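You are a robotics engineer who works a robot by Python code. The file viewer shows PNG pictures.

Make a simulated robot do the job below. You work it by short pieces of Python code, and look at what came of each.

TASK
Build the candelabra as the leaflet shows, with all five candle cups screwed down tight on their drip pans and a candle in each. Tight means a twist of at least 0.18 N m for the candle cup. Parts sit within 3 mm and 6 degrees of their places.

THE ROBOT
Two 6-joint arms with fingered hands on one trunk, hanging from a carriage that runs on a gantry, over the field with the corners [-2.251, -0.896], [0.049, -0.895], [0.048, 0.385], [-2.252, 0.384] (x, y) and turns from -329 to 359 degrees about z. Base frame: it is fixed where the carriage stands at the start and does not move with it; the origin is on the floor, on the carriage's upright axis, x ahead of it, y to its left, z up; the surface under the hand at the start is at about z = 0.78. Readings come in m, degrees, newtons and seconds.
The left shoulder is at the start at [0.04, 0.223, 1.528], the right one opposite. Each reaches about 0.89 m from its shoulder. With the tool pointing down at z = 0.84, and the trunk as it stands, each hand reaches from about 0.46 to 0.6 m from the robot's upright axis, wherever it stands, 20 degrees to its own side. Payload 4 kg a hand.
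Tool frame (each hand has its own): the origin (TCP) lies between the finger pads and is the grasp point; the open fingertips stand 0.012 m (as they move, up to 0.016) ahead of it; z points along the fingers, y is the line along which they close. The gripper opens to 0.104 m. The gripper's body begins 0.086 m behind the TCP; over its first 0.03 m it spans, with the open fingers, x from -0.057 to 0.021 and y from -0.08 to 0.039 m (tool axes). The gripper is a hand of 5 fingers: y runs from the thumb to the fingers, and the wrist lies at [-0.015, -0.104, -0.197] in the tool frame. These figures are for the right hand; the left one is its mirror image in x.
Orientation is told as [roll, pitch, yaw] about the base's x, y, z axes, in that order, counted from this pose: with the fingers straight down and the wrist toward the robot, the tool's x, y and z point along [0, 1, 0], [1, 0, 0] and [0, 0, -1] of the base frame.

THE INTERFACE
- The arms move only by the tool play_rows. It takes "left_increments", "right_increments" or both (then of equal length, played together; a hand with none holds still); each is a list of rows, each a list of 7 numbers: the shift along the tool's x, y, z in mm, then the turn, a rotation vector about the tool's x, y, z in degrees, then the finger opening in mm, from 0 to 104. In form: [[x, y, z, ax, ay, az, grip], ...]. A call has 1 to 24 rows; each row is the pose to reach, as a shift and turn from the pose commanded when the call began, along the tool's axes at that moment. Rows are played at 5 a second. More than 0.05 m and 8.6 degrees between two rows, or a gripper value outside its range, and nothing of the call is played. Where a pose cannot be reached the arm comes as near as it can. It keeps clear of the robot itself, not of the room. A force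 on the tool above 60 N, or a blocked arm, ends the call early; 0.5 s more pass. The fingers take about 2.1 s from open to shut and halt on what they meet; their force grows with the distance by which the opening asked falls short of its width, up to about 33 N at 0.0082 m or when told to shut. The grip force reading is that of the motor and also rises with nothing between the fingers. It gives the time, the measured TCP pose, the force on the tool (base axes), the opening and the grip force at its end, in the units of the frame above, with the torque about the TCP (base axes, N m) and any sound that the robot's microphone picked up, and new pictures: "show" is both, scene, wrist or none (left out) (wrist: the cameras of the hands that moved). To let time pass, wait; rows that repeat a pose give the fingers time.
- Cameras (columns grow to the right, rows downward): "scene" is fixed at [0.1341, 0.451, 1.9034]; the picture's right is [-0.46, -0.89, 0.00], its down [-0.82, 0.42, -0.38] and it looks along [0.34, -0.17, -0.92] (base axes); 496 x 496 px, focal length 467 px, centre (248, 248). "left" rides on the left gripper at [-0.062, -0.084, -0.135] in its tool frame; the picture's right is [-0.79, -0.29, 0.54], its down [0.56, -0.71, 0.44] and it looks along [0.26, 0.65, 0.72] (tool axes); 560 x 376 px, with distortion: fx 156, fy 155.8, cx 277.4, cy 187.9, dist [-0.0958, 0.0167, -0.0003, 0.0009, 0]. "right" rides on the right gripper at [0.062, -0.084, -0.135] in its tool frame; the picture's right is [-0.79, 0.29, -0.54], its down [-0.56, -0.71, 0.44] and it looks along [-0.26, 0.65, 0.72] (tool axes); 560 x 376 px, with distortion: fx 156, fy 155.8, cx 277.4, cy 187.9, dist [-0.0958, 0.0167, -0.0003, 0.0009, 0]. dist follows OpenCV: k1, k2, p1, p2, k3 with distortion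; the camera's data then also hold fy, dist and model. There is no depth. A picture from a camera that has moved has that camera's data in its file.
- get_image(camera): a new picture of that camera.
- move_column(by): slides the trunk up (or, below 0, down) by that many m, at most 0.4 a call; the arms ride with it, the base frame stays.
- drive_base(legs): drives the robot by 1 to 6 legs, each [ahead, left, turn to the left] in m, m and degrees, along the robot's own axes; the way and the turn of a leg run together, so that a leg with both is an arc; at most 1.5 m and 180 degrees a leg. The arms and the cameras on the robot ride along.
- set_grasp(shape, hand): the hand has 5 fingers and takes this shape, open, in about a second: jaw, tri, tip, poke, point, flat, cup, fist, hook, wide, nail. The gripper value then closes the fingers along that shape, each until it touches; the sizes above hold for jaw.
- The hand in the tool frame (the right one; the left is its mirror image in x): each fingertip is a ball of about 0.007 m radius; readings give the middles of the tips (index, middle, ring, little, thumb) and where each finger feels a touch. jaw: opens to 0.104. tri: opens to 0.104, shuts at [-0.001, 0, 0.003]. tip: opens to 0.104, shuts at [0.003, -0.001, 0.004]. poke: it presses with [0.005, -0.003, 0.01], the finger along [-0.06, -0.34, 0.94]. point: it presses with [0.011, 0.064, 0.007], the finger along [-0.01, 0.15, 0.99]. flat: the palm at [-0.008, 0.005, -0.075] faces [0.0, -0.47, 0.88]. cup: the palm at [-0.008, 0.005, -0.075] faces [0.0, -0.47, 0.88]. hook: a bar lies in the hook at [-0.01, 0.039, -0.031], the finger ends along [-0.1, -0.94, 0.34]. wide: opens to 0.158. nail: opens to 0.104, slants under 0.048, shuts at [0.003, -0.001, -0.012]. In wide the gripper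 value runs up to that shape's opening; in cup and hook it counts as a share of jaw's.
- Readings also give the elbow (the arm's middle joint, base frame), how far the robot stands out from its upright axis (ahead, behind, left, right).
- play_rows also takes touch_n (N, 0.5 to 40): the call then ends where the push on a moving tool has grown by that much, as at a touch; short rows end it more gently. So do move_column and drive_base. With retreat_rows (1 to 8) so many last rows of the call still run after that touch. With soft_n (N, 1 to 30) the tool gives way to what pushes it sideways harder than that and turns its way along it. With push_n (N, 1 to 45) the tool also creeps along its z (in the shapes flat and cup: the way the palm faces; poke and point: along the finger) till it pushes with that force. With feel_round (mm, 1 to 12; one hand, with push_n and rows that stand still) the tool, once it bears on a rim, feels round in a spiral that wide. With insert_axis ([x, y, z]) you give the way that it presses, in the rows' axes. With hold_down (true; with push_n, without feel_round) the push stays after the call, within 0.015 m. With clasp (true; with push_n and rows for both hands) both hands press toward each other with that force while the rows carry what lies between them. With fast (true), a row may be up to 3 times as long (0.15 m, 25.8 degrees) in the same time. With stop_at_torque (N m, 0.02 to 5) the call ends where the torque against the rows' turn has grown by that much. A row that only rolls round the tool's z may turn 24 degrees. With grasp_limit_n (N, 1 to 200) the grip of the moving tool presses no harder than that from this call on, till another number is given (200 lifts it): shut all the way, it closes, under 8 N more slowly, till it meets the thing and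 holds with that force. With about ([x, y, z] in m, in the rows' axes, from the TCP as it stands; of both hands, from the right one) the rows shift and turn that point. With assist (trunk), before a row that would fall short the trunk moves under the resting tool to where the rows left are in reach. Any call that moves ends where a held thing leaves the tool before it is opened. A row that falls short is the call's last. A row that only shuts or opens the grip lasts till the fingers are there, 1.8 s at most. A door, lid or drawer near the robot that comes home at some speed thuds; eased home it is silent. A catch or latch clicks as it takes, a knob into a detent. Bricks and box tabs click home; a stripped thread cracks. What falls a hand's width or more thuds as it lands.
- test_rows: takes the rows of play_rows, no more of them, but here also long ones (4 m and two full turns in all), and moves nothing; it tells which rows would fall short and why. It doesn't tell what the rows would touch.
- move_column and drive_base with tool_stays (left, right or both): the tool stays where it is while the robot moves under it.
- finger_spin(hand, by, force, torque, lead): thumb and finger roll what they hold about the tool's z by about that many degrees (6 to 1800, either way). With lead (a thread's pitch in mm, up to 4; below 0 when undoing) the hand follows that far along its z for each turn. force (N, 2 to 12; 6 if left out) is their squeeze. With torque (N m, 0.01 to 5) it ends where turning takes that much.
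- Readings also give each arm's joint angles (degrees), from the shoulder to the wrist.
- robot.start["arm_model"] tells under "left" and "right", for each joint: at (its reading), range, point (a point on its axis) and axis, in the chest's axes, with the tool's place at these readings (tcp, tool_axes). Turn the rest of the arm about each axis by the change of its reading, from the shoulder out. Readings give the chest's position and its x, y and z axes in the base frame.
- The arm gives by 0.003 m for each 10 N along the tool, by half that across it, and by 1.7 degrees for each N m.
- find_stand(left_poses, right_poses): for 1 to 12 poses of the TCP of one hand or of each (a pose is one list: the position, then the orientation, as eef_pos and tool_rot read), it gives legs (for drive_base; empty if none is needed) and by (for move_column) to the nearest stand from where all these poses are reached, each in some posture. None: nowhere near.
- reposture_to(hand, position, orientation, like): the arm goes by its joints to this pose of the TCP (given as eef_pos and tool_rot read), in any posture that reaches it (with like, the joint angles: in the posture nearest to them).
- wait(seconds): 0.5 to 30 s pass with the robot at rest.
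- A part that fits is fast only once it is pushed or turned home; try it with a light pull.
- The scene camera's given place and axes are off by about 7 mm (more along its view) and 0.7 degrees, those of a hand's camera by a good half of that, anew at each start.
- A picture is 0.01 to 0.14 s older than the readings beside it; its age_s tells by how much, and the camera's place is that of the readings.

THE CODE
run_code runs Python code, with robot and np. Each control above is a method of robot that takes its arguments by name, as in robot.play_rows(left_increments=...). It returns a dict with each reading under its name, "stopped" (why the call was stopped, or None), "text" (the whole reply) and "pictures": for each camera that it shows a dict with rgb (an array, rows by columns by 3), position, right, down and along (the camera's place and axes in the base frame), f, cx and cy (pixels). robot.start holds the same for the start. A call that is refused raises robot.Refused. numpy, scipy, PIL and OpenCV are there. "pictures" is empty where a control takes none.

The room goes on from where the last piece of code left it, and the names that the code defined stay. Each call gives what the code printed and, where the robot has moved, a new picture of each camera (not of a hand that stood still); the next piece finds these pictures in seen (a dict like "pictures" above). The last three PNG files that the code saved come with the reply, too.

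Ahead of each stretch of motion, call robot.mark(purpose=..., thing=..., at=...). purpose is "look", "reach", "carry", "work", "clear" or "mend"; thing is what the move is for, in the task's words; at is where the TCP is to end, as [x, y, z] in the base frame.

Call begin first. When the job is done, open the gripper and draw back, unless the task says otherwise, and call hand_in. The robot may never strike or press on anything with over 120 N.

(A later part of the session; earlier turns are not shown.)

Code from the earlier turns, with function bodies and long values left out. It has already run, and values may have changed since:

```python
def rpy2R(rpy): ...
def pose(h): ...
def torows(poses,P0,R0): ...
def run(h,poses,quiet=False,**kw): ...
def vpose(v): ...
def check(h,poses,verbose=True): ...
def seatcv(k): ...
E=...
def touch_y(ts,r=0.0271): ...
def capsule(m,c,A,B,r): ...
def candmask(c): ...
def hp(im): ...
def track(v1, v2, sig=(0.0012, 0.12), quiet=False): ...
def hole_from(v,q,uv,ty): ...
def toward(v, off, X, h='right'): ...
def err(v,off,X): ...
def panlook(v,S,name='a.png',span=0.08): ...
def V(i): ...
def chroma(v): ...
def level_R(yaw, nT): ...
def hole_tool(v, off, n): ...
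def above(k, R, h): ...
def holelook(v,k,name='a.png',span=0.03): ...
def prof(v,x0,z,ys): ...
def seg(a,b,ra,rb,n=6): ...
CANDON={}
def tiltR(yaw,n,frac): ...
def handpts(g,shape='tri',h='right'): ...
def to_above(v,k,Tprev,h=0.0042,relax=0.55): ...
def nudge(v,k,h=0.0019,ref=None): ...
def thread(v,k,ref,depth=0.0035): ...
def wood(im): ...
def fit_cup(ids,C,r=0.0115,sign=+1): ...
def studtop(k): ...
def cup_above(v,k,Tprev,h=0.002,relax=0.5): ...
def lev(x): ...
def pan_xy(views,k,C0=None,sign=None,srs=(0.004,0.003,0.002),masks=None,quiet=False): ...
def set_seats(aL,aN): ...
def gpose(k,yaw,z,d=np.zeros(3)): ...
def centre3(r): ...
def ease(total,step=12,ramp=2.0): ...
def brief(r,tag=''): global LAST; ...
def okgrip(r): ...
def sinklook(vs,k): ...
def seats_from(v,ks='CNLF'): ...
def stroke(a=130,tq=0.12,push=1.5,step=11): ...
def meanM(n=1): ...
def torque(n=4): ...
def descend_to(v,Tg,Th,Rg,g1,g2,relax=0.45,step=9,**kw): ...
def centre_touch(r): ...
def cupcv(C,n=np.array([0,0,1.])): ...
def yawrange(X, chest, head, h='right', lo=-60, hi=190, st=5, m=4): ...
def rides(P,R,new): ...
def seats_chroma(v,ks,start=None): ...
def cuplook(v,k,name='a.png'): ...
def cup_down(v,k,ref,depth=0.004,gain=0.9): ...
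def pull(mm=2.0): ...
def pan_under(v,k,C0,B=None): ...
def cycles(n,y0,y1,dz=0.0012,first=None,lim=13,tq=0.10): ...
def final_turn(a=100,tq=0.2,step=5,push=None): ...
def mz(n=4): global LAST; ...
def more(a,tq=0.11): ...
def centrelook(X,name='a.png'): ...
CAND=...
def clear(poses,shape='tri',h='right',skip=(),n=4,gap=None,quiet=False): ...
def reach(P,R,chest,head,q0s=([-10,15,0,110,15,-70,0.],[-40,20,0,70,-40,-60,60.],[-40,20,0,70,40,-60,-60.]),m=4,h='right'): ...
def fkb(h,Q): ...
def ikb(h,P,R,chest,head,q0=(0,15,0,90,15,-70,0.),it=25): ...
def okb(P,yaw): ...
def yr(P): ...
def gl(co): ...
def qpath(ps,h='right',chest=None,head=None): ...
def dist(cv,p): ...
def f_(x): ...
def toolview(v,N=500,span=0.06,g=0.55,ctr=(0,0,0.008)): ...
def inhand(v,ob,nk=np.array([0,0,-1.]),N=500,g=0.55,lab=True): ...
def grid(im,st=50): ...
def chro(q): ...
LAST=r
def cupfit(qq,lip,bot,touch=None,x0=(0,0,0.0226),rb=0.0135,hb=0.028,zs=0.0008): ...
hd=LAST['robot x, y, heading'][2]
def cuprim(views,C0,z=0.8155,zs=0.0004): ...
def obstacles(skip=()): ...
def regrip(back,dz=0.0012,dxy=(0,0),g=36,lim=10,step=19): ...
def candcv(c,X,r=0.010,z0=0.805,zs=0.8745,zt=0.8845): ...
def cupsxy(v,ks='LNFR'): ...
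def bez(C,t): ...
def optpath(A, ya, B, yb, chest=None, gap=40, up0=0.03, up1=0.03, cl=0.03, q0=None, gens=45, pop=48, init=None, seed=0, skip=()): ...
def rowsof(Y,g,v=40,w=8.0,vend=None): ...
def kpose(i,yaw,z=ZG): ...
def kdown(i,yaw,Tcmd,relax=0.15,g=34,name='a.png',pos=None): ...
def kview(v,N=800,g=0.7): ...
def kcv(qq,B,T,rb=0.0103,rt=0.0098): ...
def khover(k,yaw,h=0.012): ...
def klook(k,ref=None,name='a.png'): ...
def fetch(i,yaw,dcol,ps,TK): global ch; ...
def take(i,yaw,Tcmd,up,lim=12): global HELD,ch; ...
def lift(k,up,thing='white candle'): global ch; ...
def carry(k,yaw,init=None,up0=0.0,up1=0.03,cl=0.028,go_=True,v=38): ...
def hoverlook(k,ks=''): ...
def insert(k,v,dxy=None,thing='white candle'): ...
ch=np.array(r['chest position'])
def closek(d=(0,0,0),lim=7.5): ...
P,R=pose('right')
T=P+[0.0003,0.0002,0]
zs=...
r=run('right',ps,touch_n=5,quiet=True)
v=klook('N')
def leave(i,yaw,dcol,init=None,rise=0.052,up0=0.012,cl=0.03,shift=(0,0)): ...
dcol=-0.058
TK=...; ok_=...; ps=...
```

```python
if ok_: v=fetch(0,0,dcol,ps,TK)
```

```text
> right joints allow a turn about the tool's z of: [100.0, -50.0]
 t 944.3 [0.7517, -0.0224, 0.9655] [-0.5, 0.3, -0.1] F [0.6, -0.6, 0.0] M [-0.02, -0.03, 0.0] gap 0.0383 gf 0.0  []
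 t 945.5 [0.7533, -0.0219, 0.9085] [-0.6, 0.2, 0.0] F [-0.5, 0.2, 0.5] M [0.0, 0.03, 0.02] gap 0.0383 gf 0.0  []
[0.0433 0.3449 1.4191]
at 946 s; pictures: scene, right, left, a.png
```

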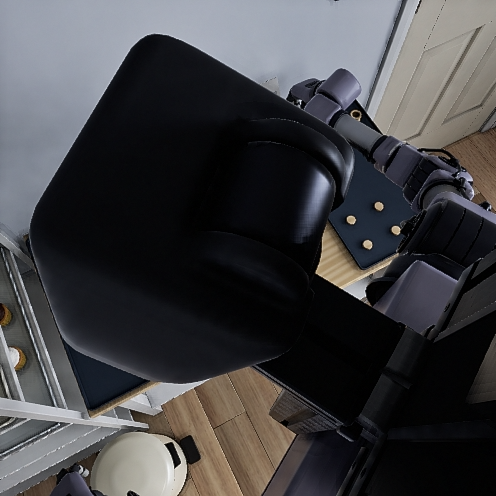

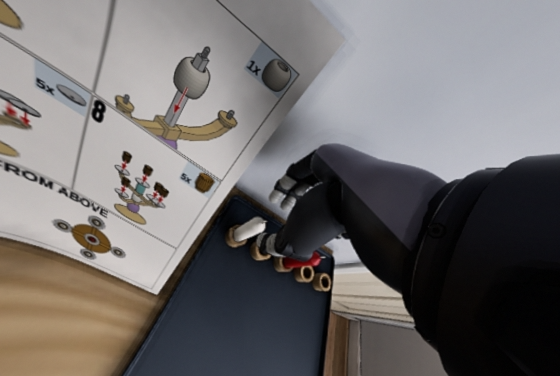

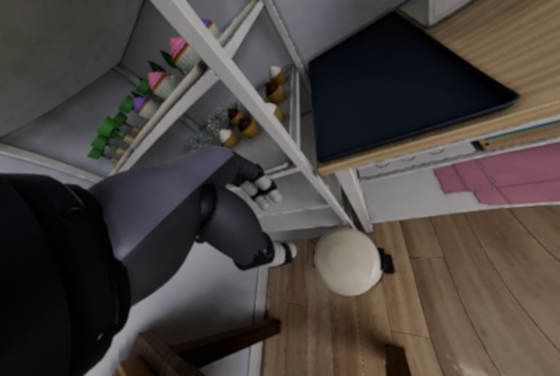

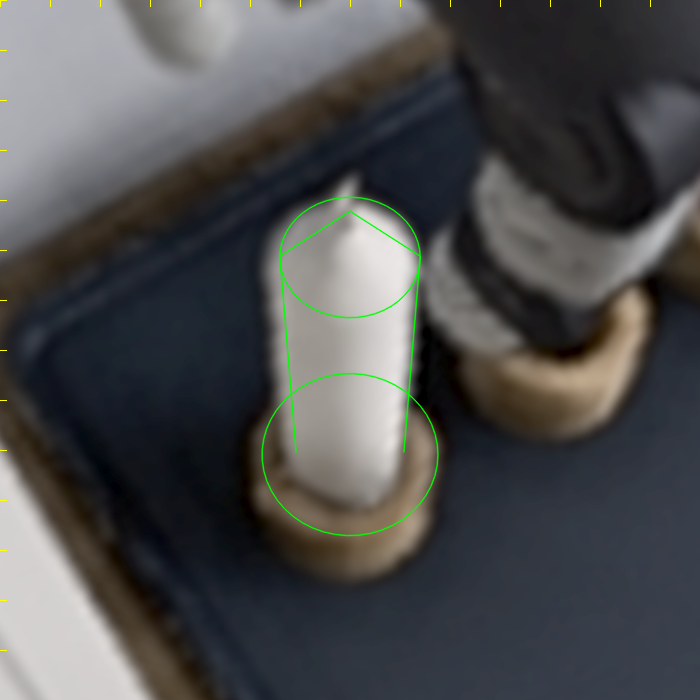

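```python
CAND[0][:2]+=[0.0001,0.0011]
v=kdown(0,0,TK+[0.001,0,0],relax=0.9)
```

```text
> left_mean force: [0.31, -0.05, -0.24]
   > right_mean force: [0.39, 0.3, -0.15]
   > right joints allow a turn about the tool's z of: [80.0, -30.0]
 t 948.0 [0.7516, -0.0201, 0.8599] [0.4, -0.1, 0.0] F [0.39, 0.3, -0.15] M [0.0, -0.03, 0.01] gap 0.0345 gf 0.0  []
candle in tool [  0.2   2.3 -24.6]
at 948 s; pictures: scene, right, a.png
```

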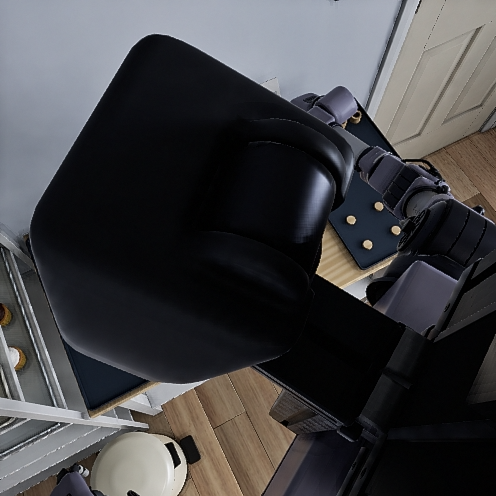

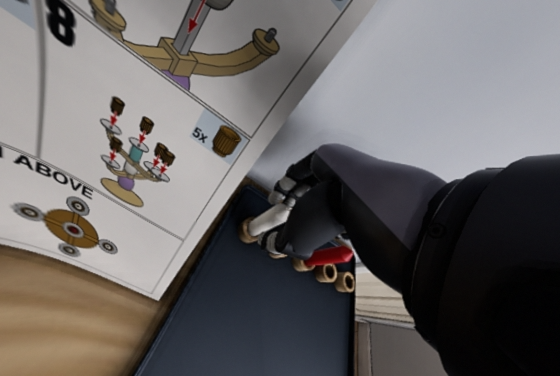

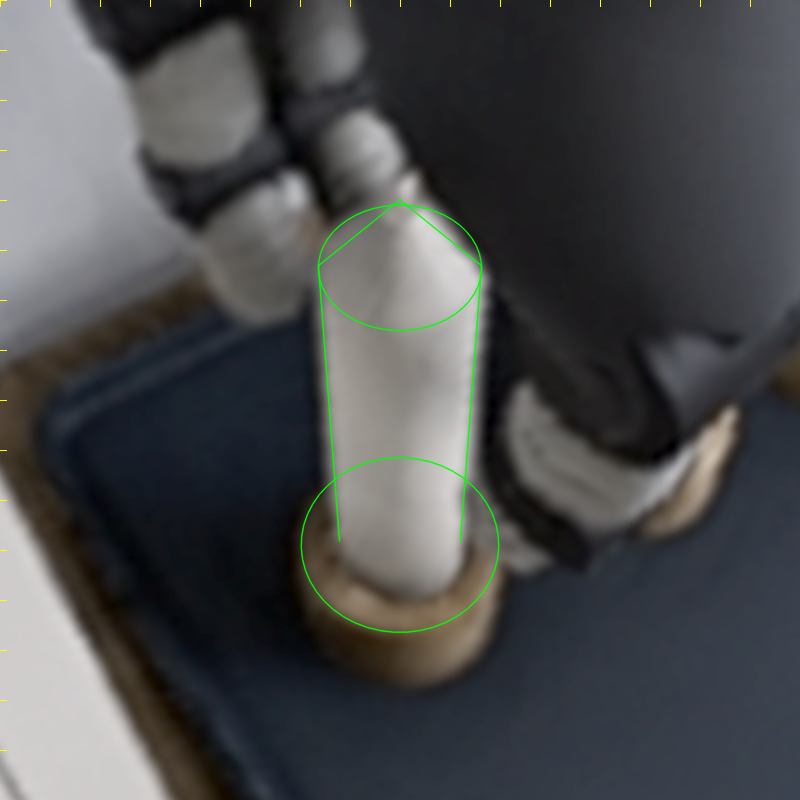

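```python
okc=closek((-0.1,1.9,0)); print(okc)
if okc:
    kB=np.array([0.0,-0.0003,LAST['right_eef_pos'][2]-0.785]); del CAND[0]; HELD=seg([0,0,-0.015],[0,0,0.068],0.0105,0.0115,8)
    v=lift('R',0.055)
```

```text
t 950.3 [0.7537, -0.02, 0.8602] [0.4, -0.1, 0.1] F [-0.49, 0.23, -0.09] M [0.03, -0.04, -0.02] gap 0.0129 gf 5.1  []
[[0.0037, 0.0089, 0.0035], [-0.0074, 0.0077, 0.0045], None, None, [-0.0004, -0.0097, 0.0031]] (array([-0.0011246 ,  0.00018251]), np.float64(0.015199788255548423)) [[0.0072, 0.0129, 0.0037], [-0.0096, 0.0128, 0.0037], [-0.0274, -0.0069, -0.0634], [-0.042, -0.0098, -0.0671], [-0.0004, -0.015, 0.0028]]
True
 t 951.5 [0.754, -0.0201, 0.9152] [0.4, -0.1, 0.0] F [-0.8, 0.2, -0.4] M [0.01, 0.0, 0.03] gap 0.0129 gf 5.7  []
[0.0438 0.344  1.474 ] [[0.0034, 0.0076, 0.0035], [-0.0073, 0.0079, 0.004], None, None, [-0.0013, -0.0097, 0.0036]] (array([-0.0011246 ,  0.00018251]), np.float64(0.015199788255548423))
at 952 s; pictures: scene, right, left, a.png
```

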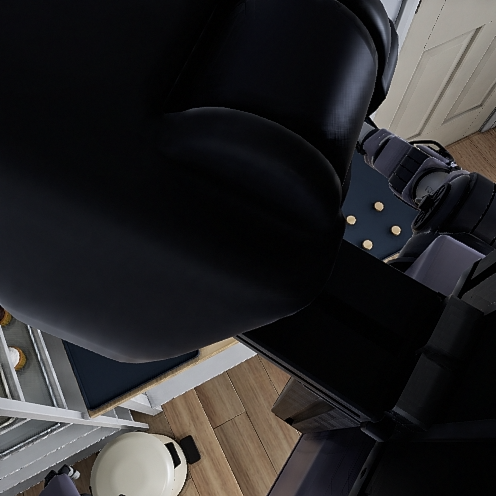

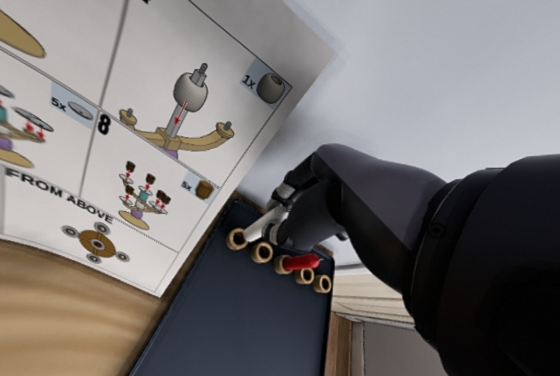

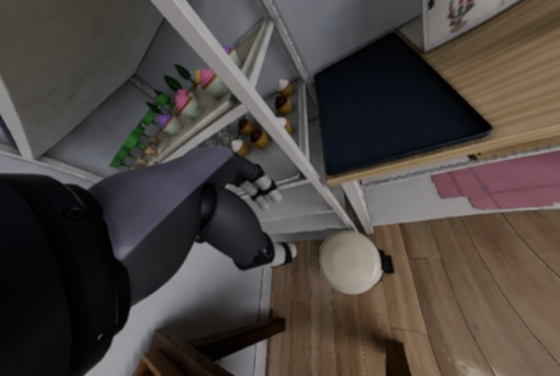

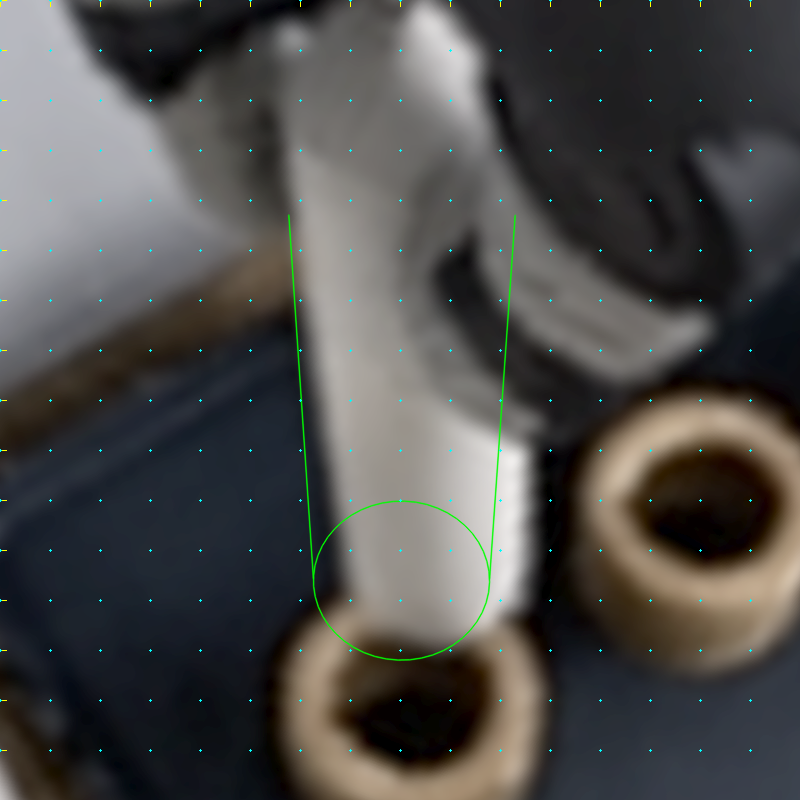

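```python
kB=np.array([-0.0045,-0.0004,0.0752]); HELD=seg([-0.001,0,-0.015],[-0.004,0,0.068],0.0105,0.0115,8)
for yaw in (-30,-15,0,15,30,45):
    TT,RT=khover('R',yaw,0.013); print(yaw,ikb('right',np.array([TT,TT-[0,0,0.035]]),RT,ch,hd,q0=(-25,30,0,120,10,-60,30))[1],end=' '); clear([(TT-[0,0,z],RT,30) for z in (0,0.035)],skip=('cupR','panR','armR'),n=3)
ps,ok_=carry('R',15,init=[(0.71,-0.03,0.94,2),(0.65,0.0,0.97,6),(0.59,0.07,1.0,10),(0.54,0.13,1.025,14)],up1=0.015); qpath(ps)
```

```text
-30 [ True  True] clear: ['cupC 43 @1 [0, -38, -30]', 'panC 43 @1 [0, -32, -17]', 'candleN 54 @1 [0, -58, -110]']
-15 [ True  True] clear: ['panC 49 @1 [0, -28, -10]', 'candleN 49 @1 [66, -94, -146]', 'cupC 51 @1 [0, -38, -30]']
0 [ True  True] clear: ['candleN 34 @1 [66, -94, -146]', 'panC 55 @1 [0, -25, -4]', 'cupC 60 @1 [0, -35, -23]']
15 [ True  True] clear: ['candleN 32 @1 [66, -94, -146]', 'panC 55 @1 [9, 22, 4]', 'cupC 65 @1 [10, 27, -12]']
30 [ True  True] clear: ['candleN 44 @1 [66, -94, -146]', 'panC 48 @1 [9, 22, 4]', 'cupC 57 @1 [10, 27, -12]']
45 [ True  True] clear: ['panC 43 @1 [9, 22, 4]', 'cupC 50 @1 [10, 29, -19]', 'stem 55 @1 [9, 22, 4]']
cost 0.68
check n=11 margin 17 maxdq 11 min|q6| 37 q2 32..50 rack 0.63 err 0.0000 [-33.  32.   0. 127.   4. -60.  39.]
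clear: ['h0 23 @0 [-4, 0, 68]', 'leaflet 26 @0 [11, 23, -79]', 'panR 32 @8 [-4, 0, 68]', 'h1 40 @0 [-4, 0, 68]']
clear: ['cupR 2 @10 [-4, 0, 68]']
[ 0.745 -0.022  0.919] [0. 0. 0.] [  4.  41.   0.  62.  34. -37.  16.] 0.0000
[ 0.719 -0.02   0.93 ] [0. 0. 1.] [ -5.  44.   0.  72.  33. -37.  23.] 0.0000
[ 0.689 -0.006  0.944] [0. 0. 3.] [-14.  48.   0.  83.  29. -37.  33.] 0.0000
[0.663 0.016 0.955] [0. 0. 5.] [-21.  49.   0.  91.  25. -38.  40.] 0.0000
[0.639 0.041 0.965] [0. 0. 7.] [-26.  50.   0.  99.  20. -40.  46.] 0.0000
[0.615 0.066 0.975] [0. 0. 9.] [-29.  50.   0. 105.  16. -42.  49.] 0.0000
[0.592 0.092 0.984] [ 0.  0. 10.] [-31.  48.   0. 111.  13. -46.  50.] 0.0000
[0.568 0.117 0.994] [ 0.  0. 12.] [-33.  45.   0. 117.  10. -50.  49.] 0.0000
[0.544 0.142 1.005] [ 0.  0. 14.] [-33.  40.   0. 123.   7. -55.  45.] 0.0000
[0.524 0.161 1.013] [ 0.  0. 15.] [-33.  35.   0. 127.   5. -59.  41.] 0.0000
[0.518 0.167 1.012] [ 0.  0. 15.] [-33.  32.   0. 127.   4. -60.  39.] 0.0000
at 952 s; pictures: none, as the robot has not moved
```

```python
for j,dz_ in ((6,0.004),(7,0.008),(8,0.009),(9,0.004)): ps[j]=(ps[j][0]+[0,0,dz_],ps[j][1],0)
if check('right',ps):
    r=run('right',ps+[ps[-1]]*2,quiet=True); brief(r); print(centre3(r),r.get('right_touch')); v=hoverlook('R'); vH=v
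```

```text
check n=11 margin 17 maxdq 11 min|q6| 37 q2 32..50 rack 0.63 err 0.0000 [-33.  32.   0. 127.   4. -60.  39.]
   > left_mean force: [-0.42, 0.14, 0.08]
   > right_mean force: [-0.29, 0.44, -0.46]
   > right_touch: [[0.0039, 0.0079, 0.0036], [-0.0069, 0.0083, 0.0023], -, -, [-0.001, -0.0105, 0.0029]]
   > right joints allow a turn about the tool's z of: [100.0, -130.0]
 t 954.2 [0.5195, 0.1676, 1.0126] [0.1, 0.2, 14.9] F [-0.29, 0.44, -0.46] M [0.06, 0.01, -0.01] gap 0.0143 gf 5.6  []
(array([-0.00122858, -0.0001731 ]), np.float64(0.015554642702843152)) [[0.0039, 0.0079, 0.0036], [-0.0069, 0.0083, 0.0023], None, None, [-0.001, -0.0105, 0.0029]]
refined 22 [-0.4 -1.7 -0.7] [-0.04 -0.01  0.03] rms 0.16
foot [0.5196 0.1614 0.9367] cup [0.5185 0.1625 0.8872]
C [0.5186 0.1618 0.8948] tilt 0.0 to az 127 r 0.0282 [32] med 0.35
at 954 s; pictures: scene, right, a.png
```

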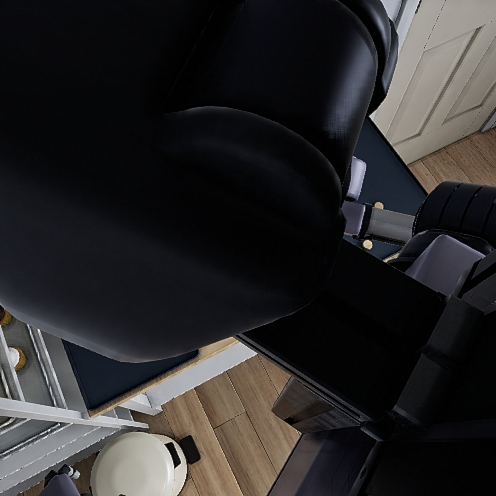

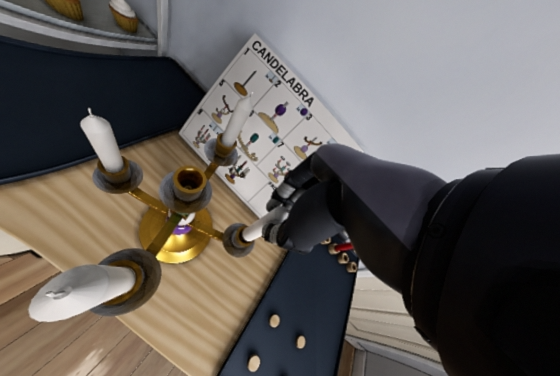

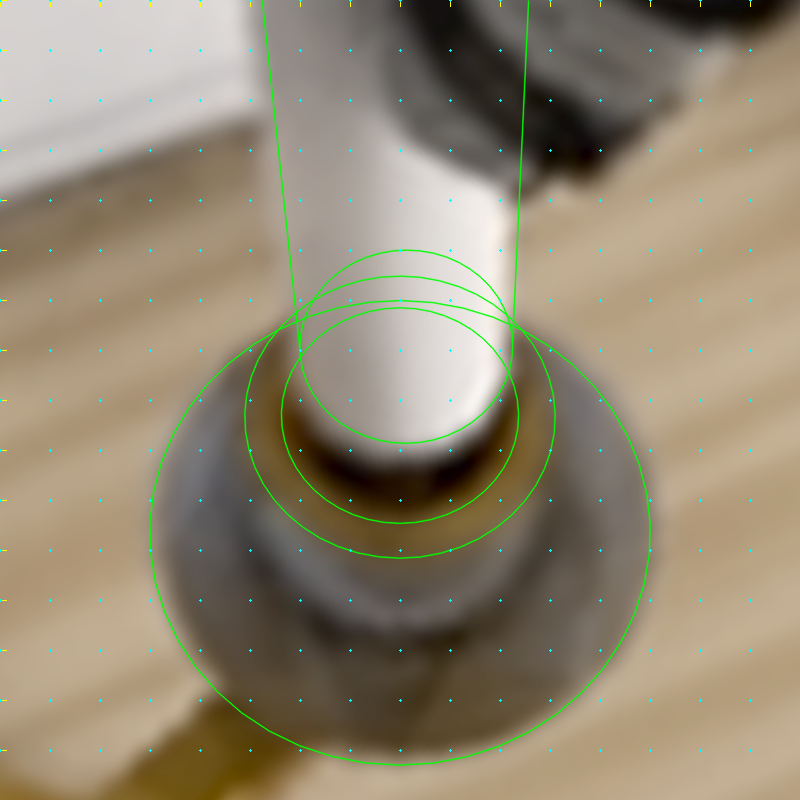

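```python
E['R'][:2]=[0.5186,0.162]; kB=kB+np.array([0.0014,-0.0005,0]); vR=vH
def insert(k,v,dxy=None,thing='white candle',tn=5):
    Pv,Rv=vpose(v); F_=Pv+Rv@kB; P,R=pose('right'); e=np.array(dxy); h=F_[2]-(E[k][2]+0.0368)
    T=P+np.r_[e,0]; robot.mark(purpose='carry',thing=thing,at=[round(float(x),4) for x in T-[0,0,h+0.021]])
    zs=list(-np.linspace(0,h-0.001,4)[1:])+list(-h-np.array([0.001,0.003,0.005,0.008,0.0115,0.0145,0.017,0.019,0.0207,0.022,0.0232,0.0244,0.0255,0.0265]))
    ps=[(T+[0,0,z],R,0) for z in zs]; ps+=[ps[-1]]
    r=run('right',ps,touch_n=tn,quiet=True); brief(r); return klook(k)
v=insert('R',vH,dxy=(0.0003,-0.0004),tn=4)
```

```text
> right_touch: [[0.0038, 0.0083, 0.0046], [-0.0079, 0.0075, 0.003], -, -, [-0.0008, -0.0095, 0.0034]]
   > right joints allow a turn about the tool's z of: [100.0, -140.0]
   > stopped in row 15 (right hand): the force on the tool changed by as much as was asked; the commanded pose now lies on the row's line, as far along as the tool got
 t 957.7 [0.5187, 0.1661, 0.9794] [0.2, 0.2, 14.9] F [0.4, -0.1, 0.8] M [-0.01, -0.01, 0.04] gap 0.0129 gf 7.4 stopped in row 15 (right hand): the force on the tool changed by as much as was asked; the []
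refined 19 [ 1.1 -0.4 -0. ] [-0.05 -0.04  0.  ] rms 0.15
foot [0.5194 0.1626 0.9042] depth in cup 19.8
at 958 s; pictures: scene, right, a.png
```

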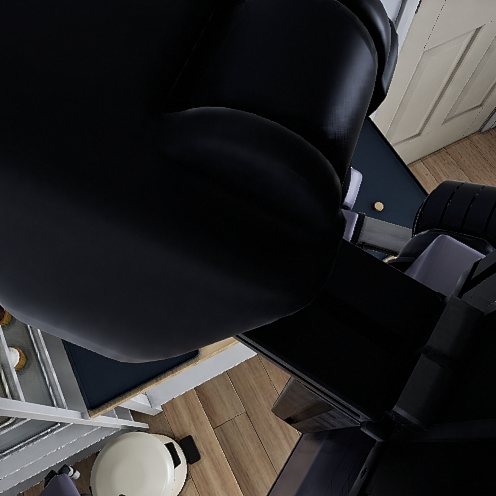

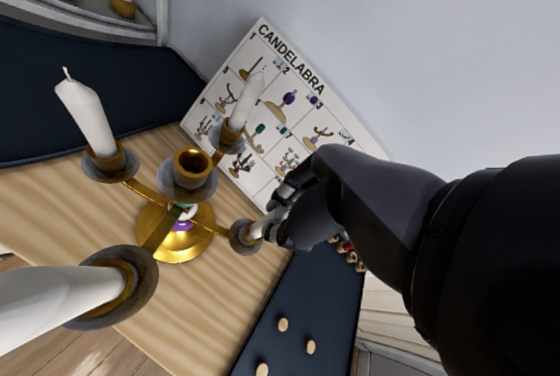

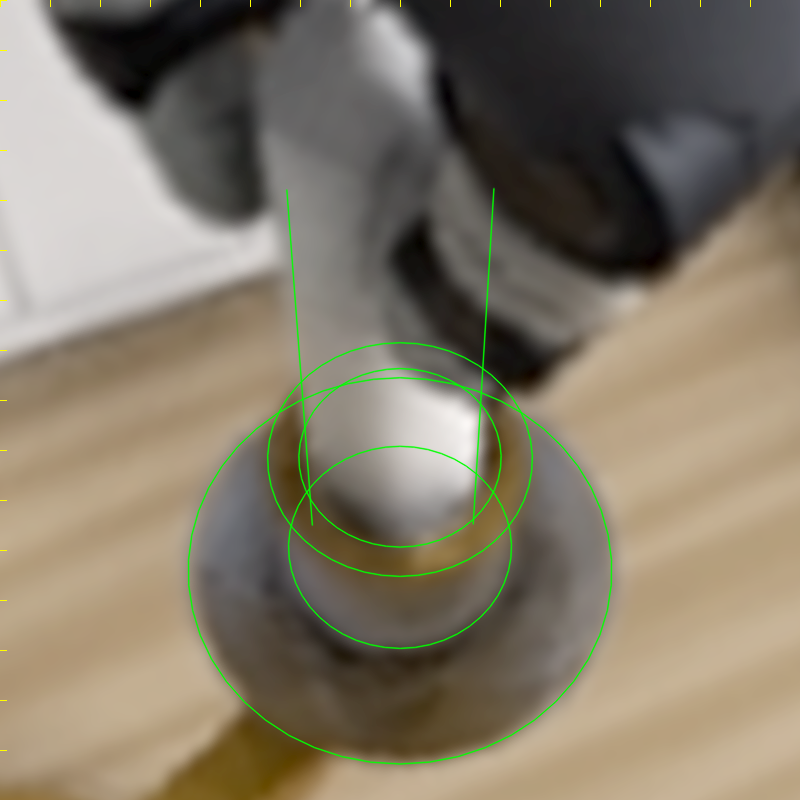

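```python
HELD=[]; CANDON['R']=0.1255; CAND[2]=np.array([0.7536,-0.1203,0.8845])
dcol=-0.083
ps,ok_,TK=leave(2,-10,dcol,init=[(0.55,0.12,1.04,10),(0.61,0.05,1.02,3),(0.67,-0.02,1.005,-3),(0.72,-0.08,0.995,-8)],shift=(-0.0004,-0.0024),up0=0.008); qpath(ps[4:])
```

```text
cost 0.79
check n=16 margin 15 maxdq 11 min|q6| 37 q2 28..62 rack 0.63 err 0.0000 [ -2.  55.   0.  64.  43. -39.  26.]
clear: ['candleR 17 @0 [9, 26, 4]', 'wall 33 @10 [11, 38, -35]', 'leaflet 63 @6 [9, 26, 4]', 'candleN 87 @0 [66, -94, -146]']
[0.518 0.164 1.023] [ 0.  0. 15.] [-34.  36.   0. 129.   5. -60.  42.] 0.0000
[0.522 0.154 1.03 ] [ 0.  0. 14.] [-37.  42.   0. 129.   6. -58.  48.] 0.0000
[0.541 0.129 1.027] [ 0.  0. 12.] [-40.  51.   0. 126.   6. -53.  59.] 0.0000
[0.57  0.101 1.02 ] [0. 0. 9.] [-40.  58.   0. 120.   8. -48.  66.] 0.0000
[0.599 0.073 1.013] [0. 0. 6.] [-39.  61.   0. 113.  11. -44.  68.] 0.0000
[0.627 0.043 1.007] [0. 0. 4.] [-36.  62.   0. 107.  15. -41.  67.] 0.0000
[0.653 0.012 1.003] [0. 0. 1.] [-33.  62.   0. 100.  20. -38.  63.] 0.0000
[ 0.678 -0.021  0.999] [ 0.  0. -2.] [-28.  61.   0.  94.  26. -37.  57.] 0.0000
[ 0.702 -0.054  0.997] [ 0.  0. -5.] [-22.  60.   0.  86.  32. -37.  49.] 0.0000
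[ 0.727 -0.087  0.994] [ 0.  0. -7.] [-14.  58.   0.  77.  37. -38.  39.] 0.0000
[ 0.747 -0.112  0.992] [ 0.  0. -9.] [ -5.  56.   0.  67.  41. -38.  30.] 0.0000
[ 0.754 -0.121  0.991] [  0.   0. -10.] [ -2.  55.   0.  64.  43. -39.  26.] 0.0000
at 958 s; pictures: none, as the robot has not moved
```

```python
if ok_: v=fetch(2,-10,dcol,ps,TK)
```

```text
> right joints allow a turn about the tool's z of: [80.0, -40.0]
 t 961.4 [0.7538, -0.118, 0.9931] [-0.1, -0.1, -9.5] F [0.1, -0.2, -0.2] M [0.01, 0.01, 0.01] gap 0.0395 gf 0.0  []
 t 963.0 [0.7548, -0.1192, 0.9098] [-0.1, -0.1, -9.9] F [0.2, -0.8, 0.7] M [0.03, -0.02, 0.01] gap 0.0395 gf 0.0  []
[0.0443 0.3437 1.3942]
at 963 s; pictures: scene, right, left, a.png
```

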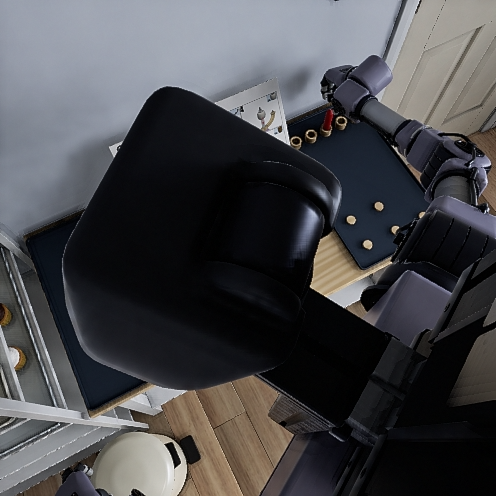

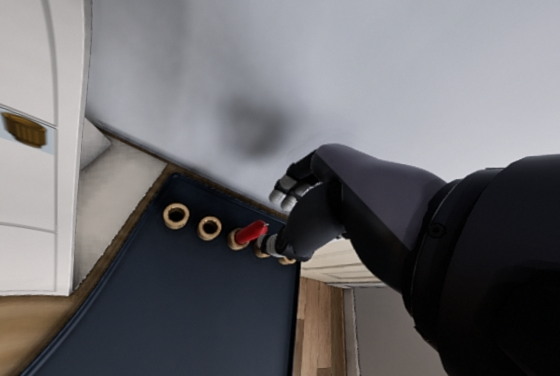

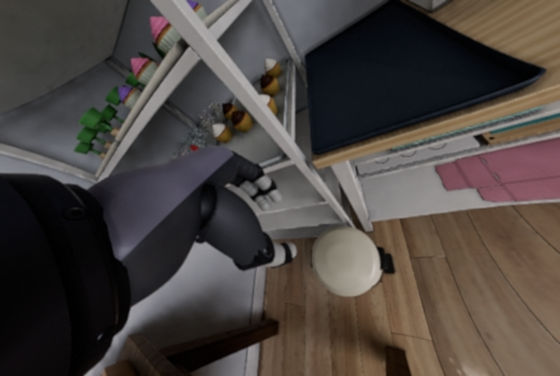

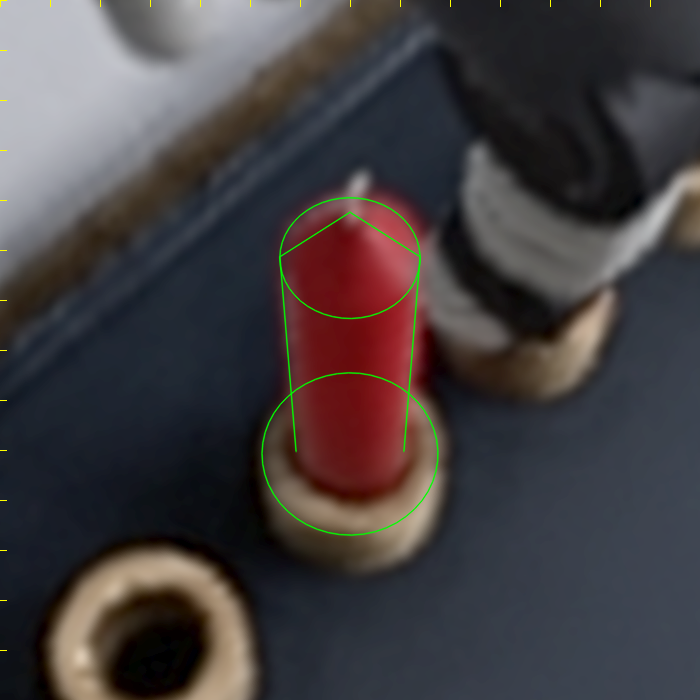

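```python
CAND[2][:2]+=[-0.0002,-0.0007]
v=kdown(2,-10,TK,relax=0.6)
```

```text
> left_mean force: [-0.43, 0.02, -0.02]
   > right_mean force: [-0.01, 0.14, -0.1]
   > right joints allow a turn about the tool's z of: [70.0, -10.0]
 t 965.6 [0.7536, -0.1194, 0.8608] [-0.1, -0.1, -9.9] F [-0.01, 0.14, -0.1] M [0.05, 0.03, 0.03] gap 0.0345 gf 0.1  []
candle in tool [ -1.7   0.1 -23.7]
at 966 s; pictures: scene, right, a.png
```

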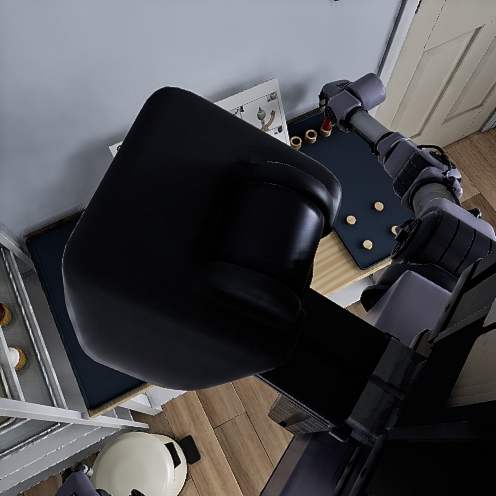

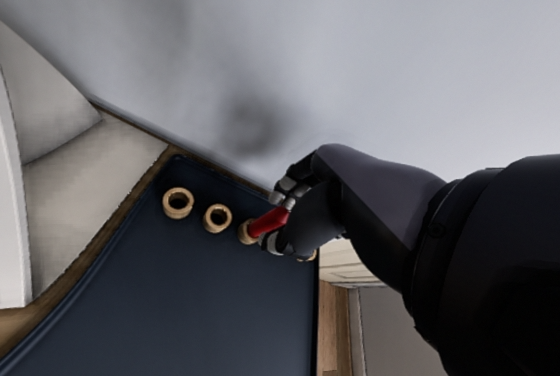

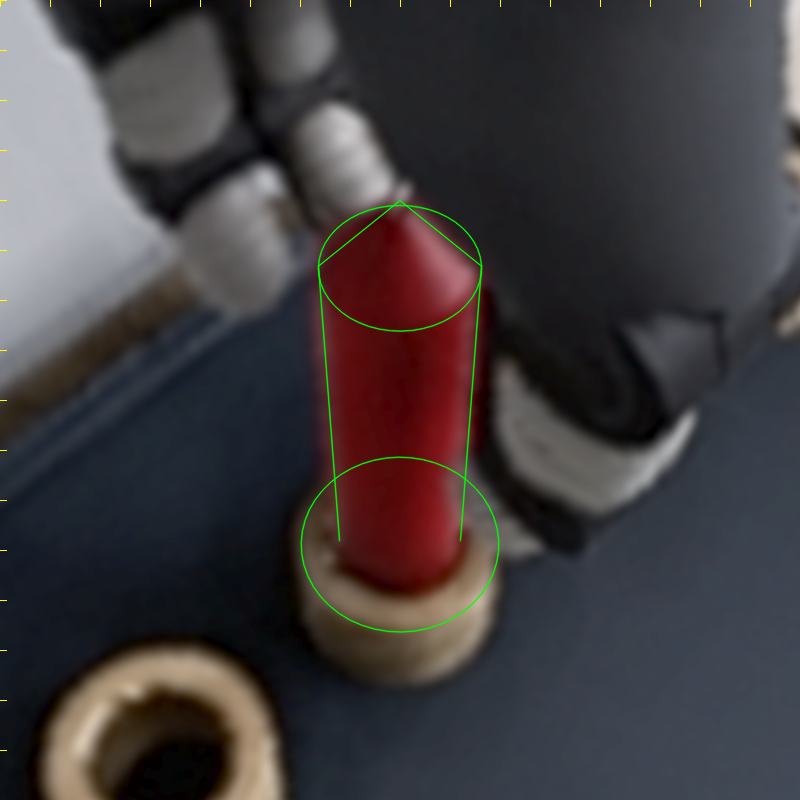

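```python
okc=closek((-1.5,0.1,0)); print(okc)
if okc:
    kB=np.array([-0.0015,-0.0003,LAST['right_eef_pos'][2]-0.785]); del CAND[2]; HELD=seg([0,0,-0.015],[-0.002,0,0.068],0.0105,0.0115,8)
    v=lift('C',1.479-ch[2],thing='red candle')
```

```text
t 967.2 [0.7524, -0.1202, 0.8613] [-0.1, -0.1, -9.9] F [-0.09, -0.3, 0.32] M [0.02, -0.01, -0.03] gap 0.0146 gf 8.1  []
[[0.0048, 0.0099, 0.0033], [-0.0059, 0.0079, 0.0027], None, None, [-0.0002, -0.0088, 0.0029]] (array([0.00080622, 0.00111717]), np.float64(0.014951065895397771)) [[0.0066, 0.0149, 0.0032], [-0.0105, 0.0109, 0.0028], [-0.0263, -0.008, -0.0587], [-0.0413, -0.0097, -0.0655], [-0.0002, -0.0138, 0.0034]]
True
 t 968.8 [0.7537, -0.1199, 0.9444] [0.0, -0.1, -9.9] F [-1.0, -0.3, 0.3] M [0.04, 0.0, -0.01] gap 0.0146 gf 7.3  []
[0.0438 0.3455 1.476 ] [[0.0053, 0.01, 0.0024], [-0.0062, 0.0078, 0.0043], None, None, [0.0011, -0.0097, 0.0029]] (array([0.00141945, 0.00097187]), np.float64(0.014860377821947745))
at 969 s; pictures: scene, right, left, a.png
```

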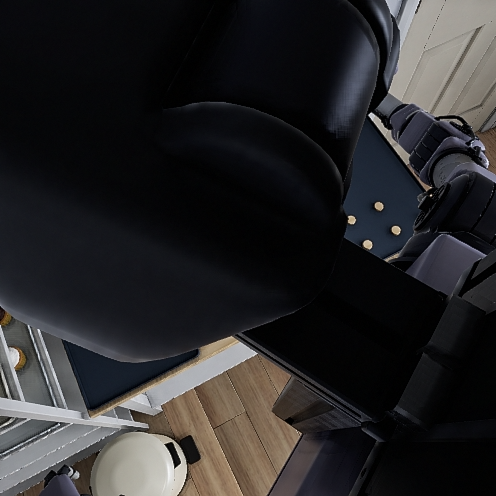

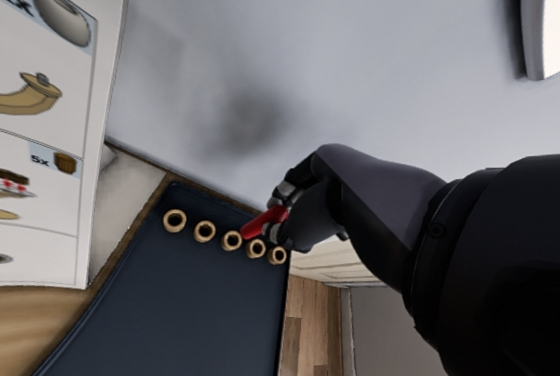

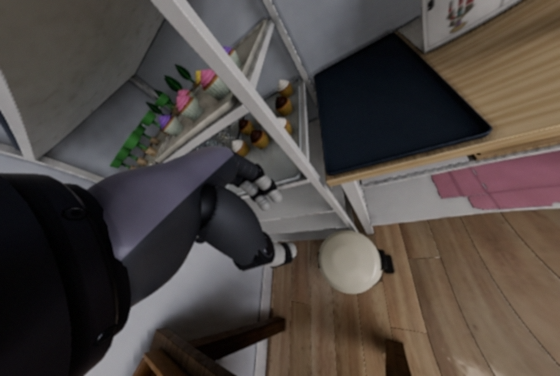

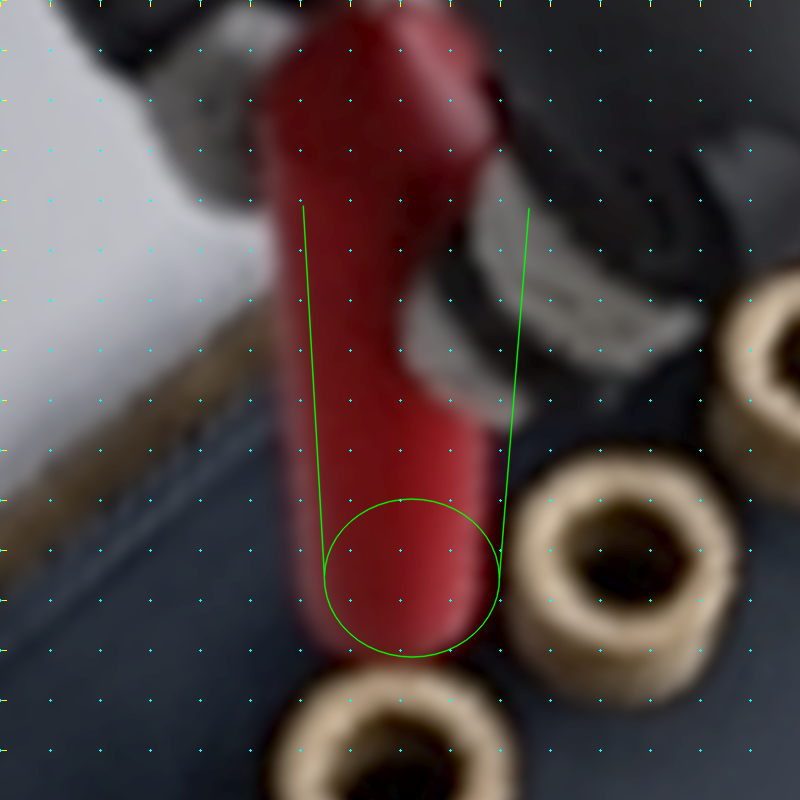

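```python
kB=np.array([0.0013,0.0007,0.0763]); HELD=seg([0.001,0.001,-0.015],[0.001,0.001,0.068],0.0105,0.0115,8)
ys=np.arange(40,150,10); RR=np.array([rpy2R([0,0,y]) for y in ys])
for z in (1.052,1.087,1.105):
    Q,ok=ikb('right',np.tile(np.r_[E['C'][:2],z],(len(ys),1)),RR,ch,hd,q0=(-5,37,0,127,70,-89,-66)); print(z,[(int(y),int(q[1]),int(q[3]),int(q[5]),int(o)) for y,q,o in zip(ys,Q,ok)])
for yaw in (80,95,110,125):
    TT,RT=khover('C',yaw,0.013); print(yaw,end=' '); clear([(TT-[0,0,z],RT,36) for z in (0,0.035)],skip=('cupC','panC','stem'),n=3)
ps,ok_=carry('C',105,init=[(0.69,-0.02,0.97,5),(0.64,0.12,1.02,35),(0.59,0.21,1.07,70),(0.52,0.245,1.095,98)],up1=0.012,cl=0.03); qpath(ps)
```

```text
1.052 [(40, 18, 136, -74, 1), (50, 26, 135, -70, 1), (60, 33, 134, -68, 1), (70, 38, 133, -66, 1), (80, 42, 131, -67, 1), (90, 43, 129, -70, 1), (100, 43, 126, -77, 1), (110, 41, 123, -85, 1), (120, 38, 121, -94, 1), (130, 34, 118, -103, 1), (140, 30, 116, -113, 0)]
1.087 [(40, 21, 141, -79, 0), (50, 31, 140, -73, 0), (60, 40, 139, -68, 1), (70, 47, 138, -64, 1), (80, 51, 136, -63, 1), (90, 52, 133, -66, 1), (100, 51, 130, -73, 1), (110, 48, 128, -82, 1), (120, 44, 125, -92, 1), (130, 39, 122, -102, 1), (140, 35, 120, -112, 0)]
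1.105 [(40, 24, 143, -82, 0), (50, 35, 143, -74, 0), (60, 46, 141, -66, 0), (70, 54, 140, -61, 0), (80, 58, 138, -59, 1), (90, 58, 135, -63, 1), (100, 55, 132, -71, 1), (110, 51, 129, -81, 1), (120, 47, 126, -91, 1), (130, 42, 124, -102, 1), (140, 37, 121, -112, 0)]
80 clear: ['candleF 40 @1 [-46, 28, -45]', 'candleL 66 @1 [9, 25, 4]', 'armN 66 @1 [1, 1, 68]']
95 clear: ['candleF 44 @1 [-46, 28, -45]', 'candleL 66 @1 [9, 25, 4]', 'armN 66 @1 [1, 1, 68]']
110 clear: ['candleF 53 @1 [-46, 16, -50]', 'armN 66 @1 [1, 1, 68]', 'candleL 67 @1 [-10, 25, 4]']
125 clear: ['candleF 59 @1 [-46, 4, -55]', 'candleL 65 @1 [-10, 25, 4]', 'armN 66 @1 [1, 1, 68]']
cost 1.27
check n=17 margin 15 maxdq 8 min|q6| 32 q2 49..64 rack 0.57 err 0.0000 [-11.  50.   0. 129.  77. -78. -45.]
clear: ['candleR 25 @12 [1, 1, 68]', 'leaflet 27 @5 [1, 1, 68]', 'panC 32 @14 [1, 1, 68]', 'stem 35 @14 [1, 1, 68]']
clear: ['cupC 3 @16 [1, 1, 68]']
[ 0.75  -0.113  0.946] [ 0.  0. -8.] [  4.  49.   0.  54.  43. -35.  15.] 0.0000
[ 0.739 -0.094  0.951] [ 0.  0. -2.] [ -2.  51.   0.  62.  46. -35.  14.] 0.0000
[ 0.724 -0.069  0.958] [0. 0. 6.] [ -8.  53.   0.  70.  50. -34.  11.] 0.0000
[ 0.71  -0.043  0.966] [ 0.  0. 13.] [-13.  55.   0.  77.  54. -33.   7.] 0.0000
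[ 0.695 -0.016  0.973] [ 0.  0. 21.] [-17.  58.   0.  83.  57. -33.   3.] 0.0000
[0.68  0.012 0.981] [ 0.  0. 29.] [-20.  60.   0.  89.  61. -32.  -1.] 0.0000
[0.664 0.04  0.988] [ 0.  0. 36.] [-22.  61.   0.  94.  64. -33.  -6.] 0.0000
[0.647 0.068 0.996] [ 0.  0. 44.] [-24.  63.   0.  99.  67. -34. -11.] 0.0000
[0.63  0.096 1.005] [ 0.  0. 51.] [-25.  64.   0. 103.  70. -35. -17.] 0.0000
[0.612 0.122 1.014] [ 0.  0. 59.] [-25.  64.   0. 107.  72. -38. -22.] 0.0000
[0.594 0.148 1.025] [ 0.  0. 67.] [-24.  64.   0. 111.  74. -42. -27.] 0.0000
[0.574 0.172 1.037] [ 0.  0. 74.] [-23.  64.   0. 115.  76. -47. -31.] 0.0000
[0.554 0.194 1.051] [ 0.  0. 82.] [-21.  63.   0. 119.  77. -52. -35.] 0.0000
[0.533 0.215 1.066] [ 0.  0. 89.] [-19.  61.   0. 123.  78. -58. -38.] 0.0000
[0.512 0.234 1.08 ] [ 0.  0. 97.] [-15.  58.   0. 127.  79. -66. -42.] 0.0000
[0.495 0.25  1.088] [  0.   0. 103.] [-12.  53.   0. 129.  78. -75. -44.] 0.0000
[0.49  0.256 1.087] [  0.   0. 105.] [-11.  50.   0. 129.  77. -78. -45.] 0.0000
at 969 s; pictures: none, as the robot has not moved
```

```python
for j,dd in ((10,(0.004,0.003,0.002)),(11,(0.005,0.005,0.005)),(12,(0.005,0.005,0.008)),(13,(0.003,0.003,0.010)),(14,(0.001,0.001,0.009)),(15,(0,0,0.004))): ps[j]=(ps[j][0]+dd,ps[j][1],0)
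ok2=check('right',ps); c_=clear(ps[:-2],gap=12); t_=robot.test_rows(right_increments=torows(ps,*pose('right')))['text']; print(t_[:40])
if ok2 and c_>0.012 and t_.startswith('every row'):
    r=run('right',ps+[ps[-1]]*2,quiet=True); brief(r); print(centre3(r),r.get('right_touch')); v=hoverlook('C'); vH=v
```

```text
check n=17 margin 15 maxdq 9 min|q6| 32 q2 49..64 rack 0.57 err 0.0000 [-11.  50.   0. 129.  77. -78. -45.]
clear: ['cupC 17 @14 [1, 1, 68]', 'leaflet 27 @5 [1, 1, 68]', 'candleR 33 @12 [1, 1, 68]', 'panC 41 @13 [1, 1, 68]']
every row is in reach
right fingertips a
   > left_mean force: [-0.17, -0.18, -0.09]
   > right_mean force: [0.07, -0.53, -0.64]
   > right_touch: [[0.005, 0.0095, 0.0027], [-0.006, 0.0077, 0.0042], -, -, [-0.0002, -0.008, 0.0033]]
   > right joints allow a turn about the tool's z of: [100.0, -30.0]
 t 972.6 [0.4902, 0.2552, 1.0881] [0.1, -0.1, 104.9] F [0.07, -0.53, -0.64] M [-0.02, 0.0, -0.02] gap 0.0131 gf 7.4  []
(array([0.00164248, 0.00011606]), np.float64(0.015593011035415156)) [[0.005, 0.0095, 0.0027], [-0.006, 0.0077, 0.0042], None, None, [-0.0002, -0.008, 0.0033]]
refined 18 [ 0.9  1.8 -1.7] [ 0.05 -0.01  0.02] rms 0.11
foot [0.4895 0.2575 1.0101] cup [0.4882 0.2563 0.9605]
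C [0.4884 0.2568 0.9679] tilt 0.0 to az -3 r 0.0280 [28] med 0.42
at 973 s; pictures: scene, right, a.png
```

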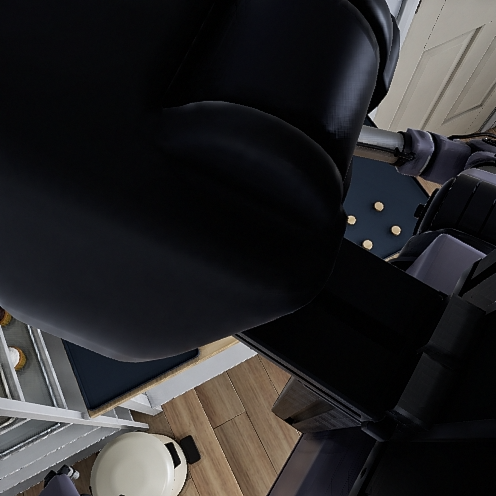

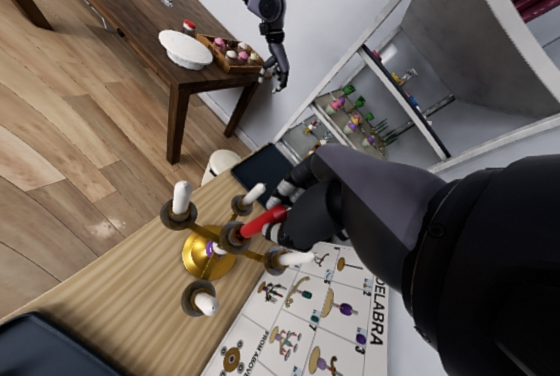

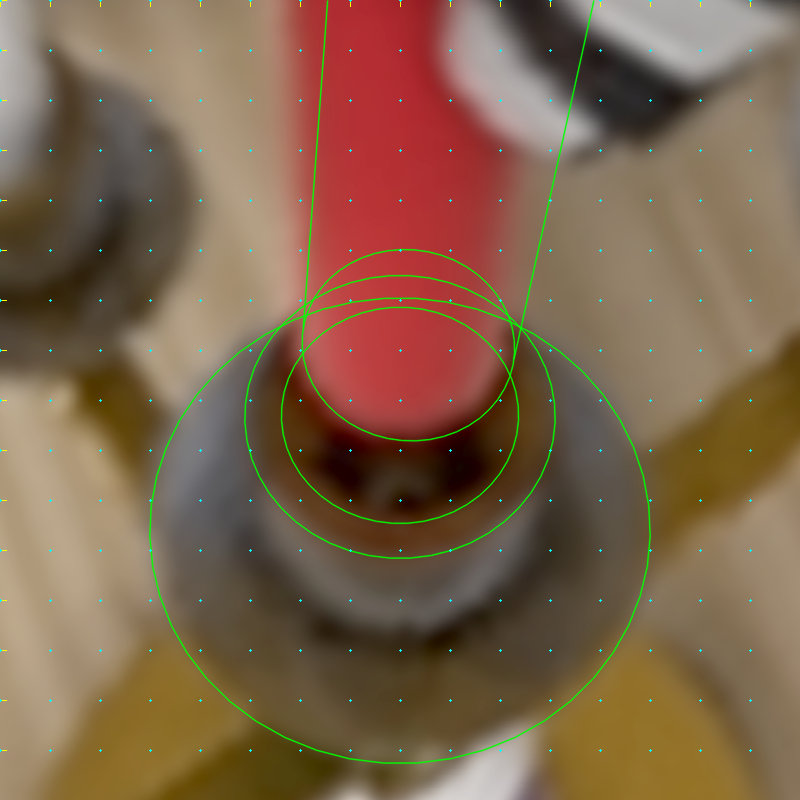

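```python
vC2=vH; E['C'][:2]=[0.4884,0.2566]
v=insert('C',vH,dxy=(-0.0004,-0.0008),thing='red candle',tn=4.5)
```

```text
> right_touch: [[0.0051, 0.0111, 0.0027], [-0.0054, 0.0087, 0.0046], -, -, [0.0004, -0.0088, 0.003]]
   > right joints allow a turn about the tool's z of: [100.0, -30.0]
   > stopped in row 17 (right hand): the force on the tool changed by as much as was asked; the commanded pose now lies on the row's line, as far along as the tool got
 t 976.6 [0.4896, 0.2551, 1.053] [0.1, -0.2, 104.8] F [0.3, -0.1, 1.7] M [0.02, -0.02, 0.02] gap 0.0137 gf 7.4 stopped in row 17 (right hand): the force on the tool changed by as much as was asked; the []
refined 12 [ 0.7  0.9 -1.7] [-0.02 -0.    0.06] rms 0.12
foot [0.4887 0.2565 0.975 ] depth in cup 22.3
at 977 s; pictures: scene, right, a.png
```

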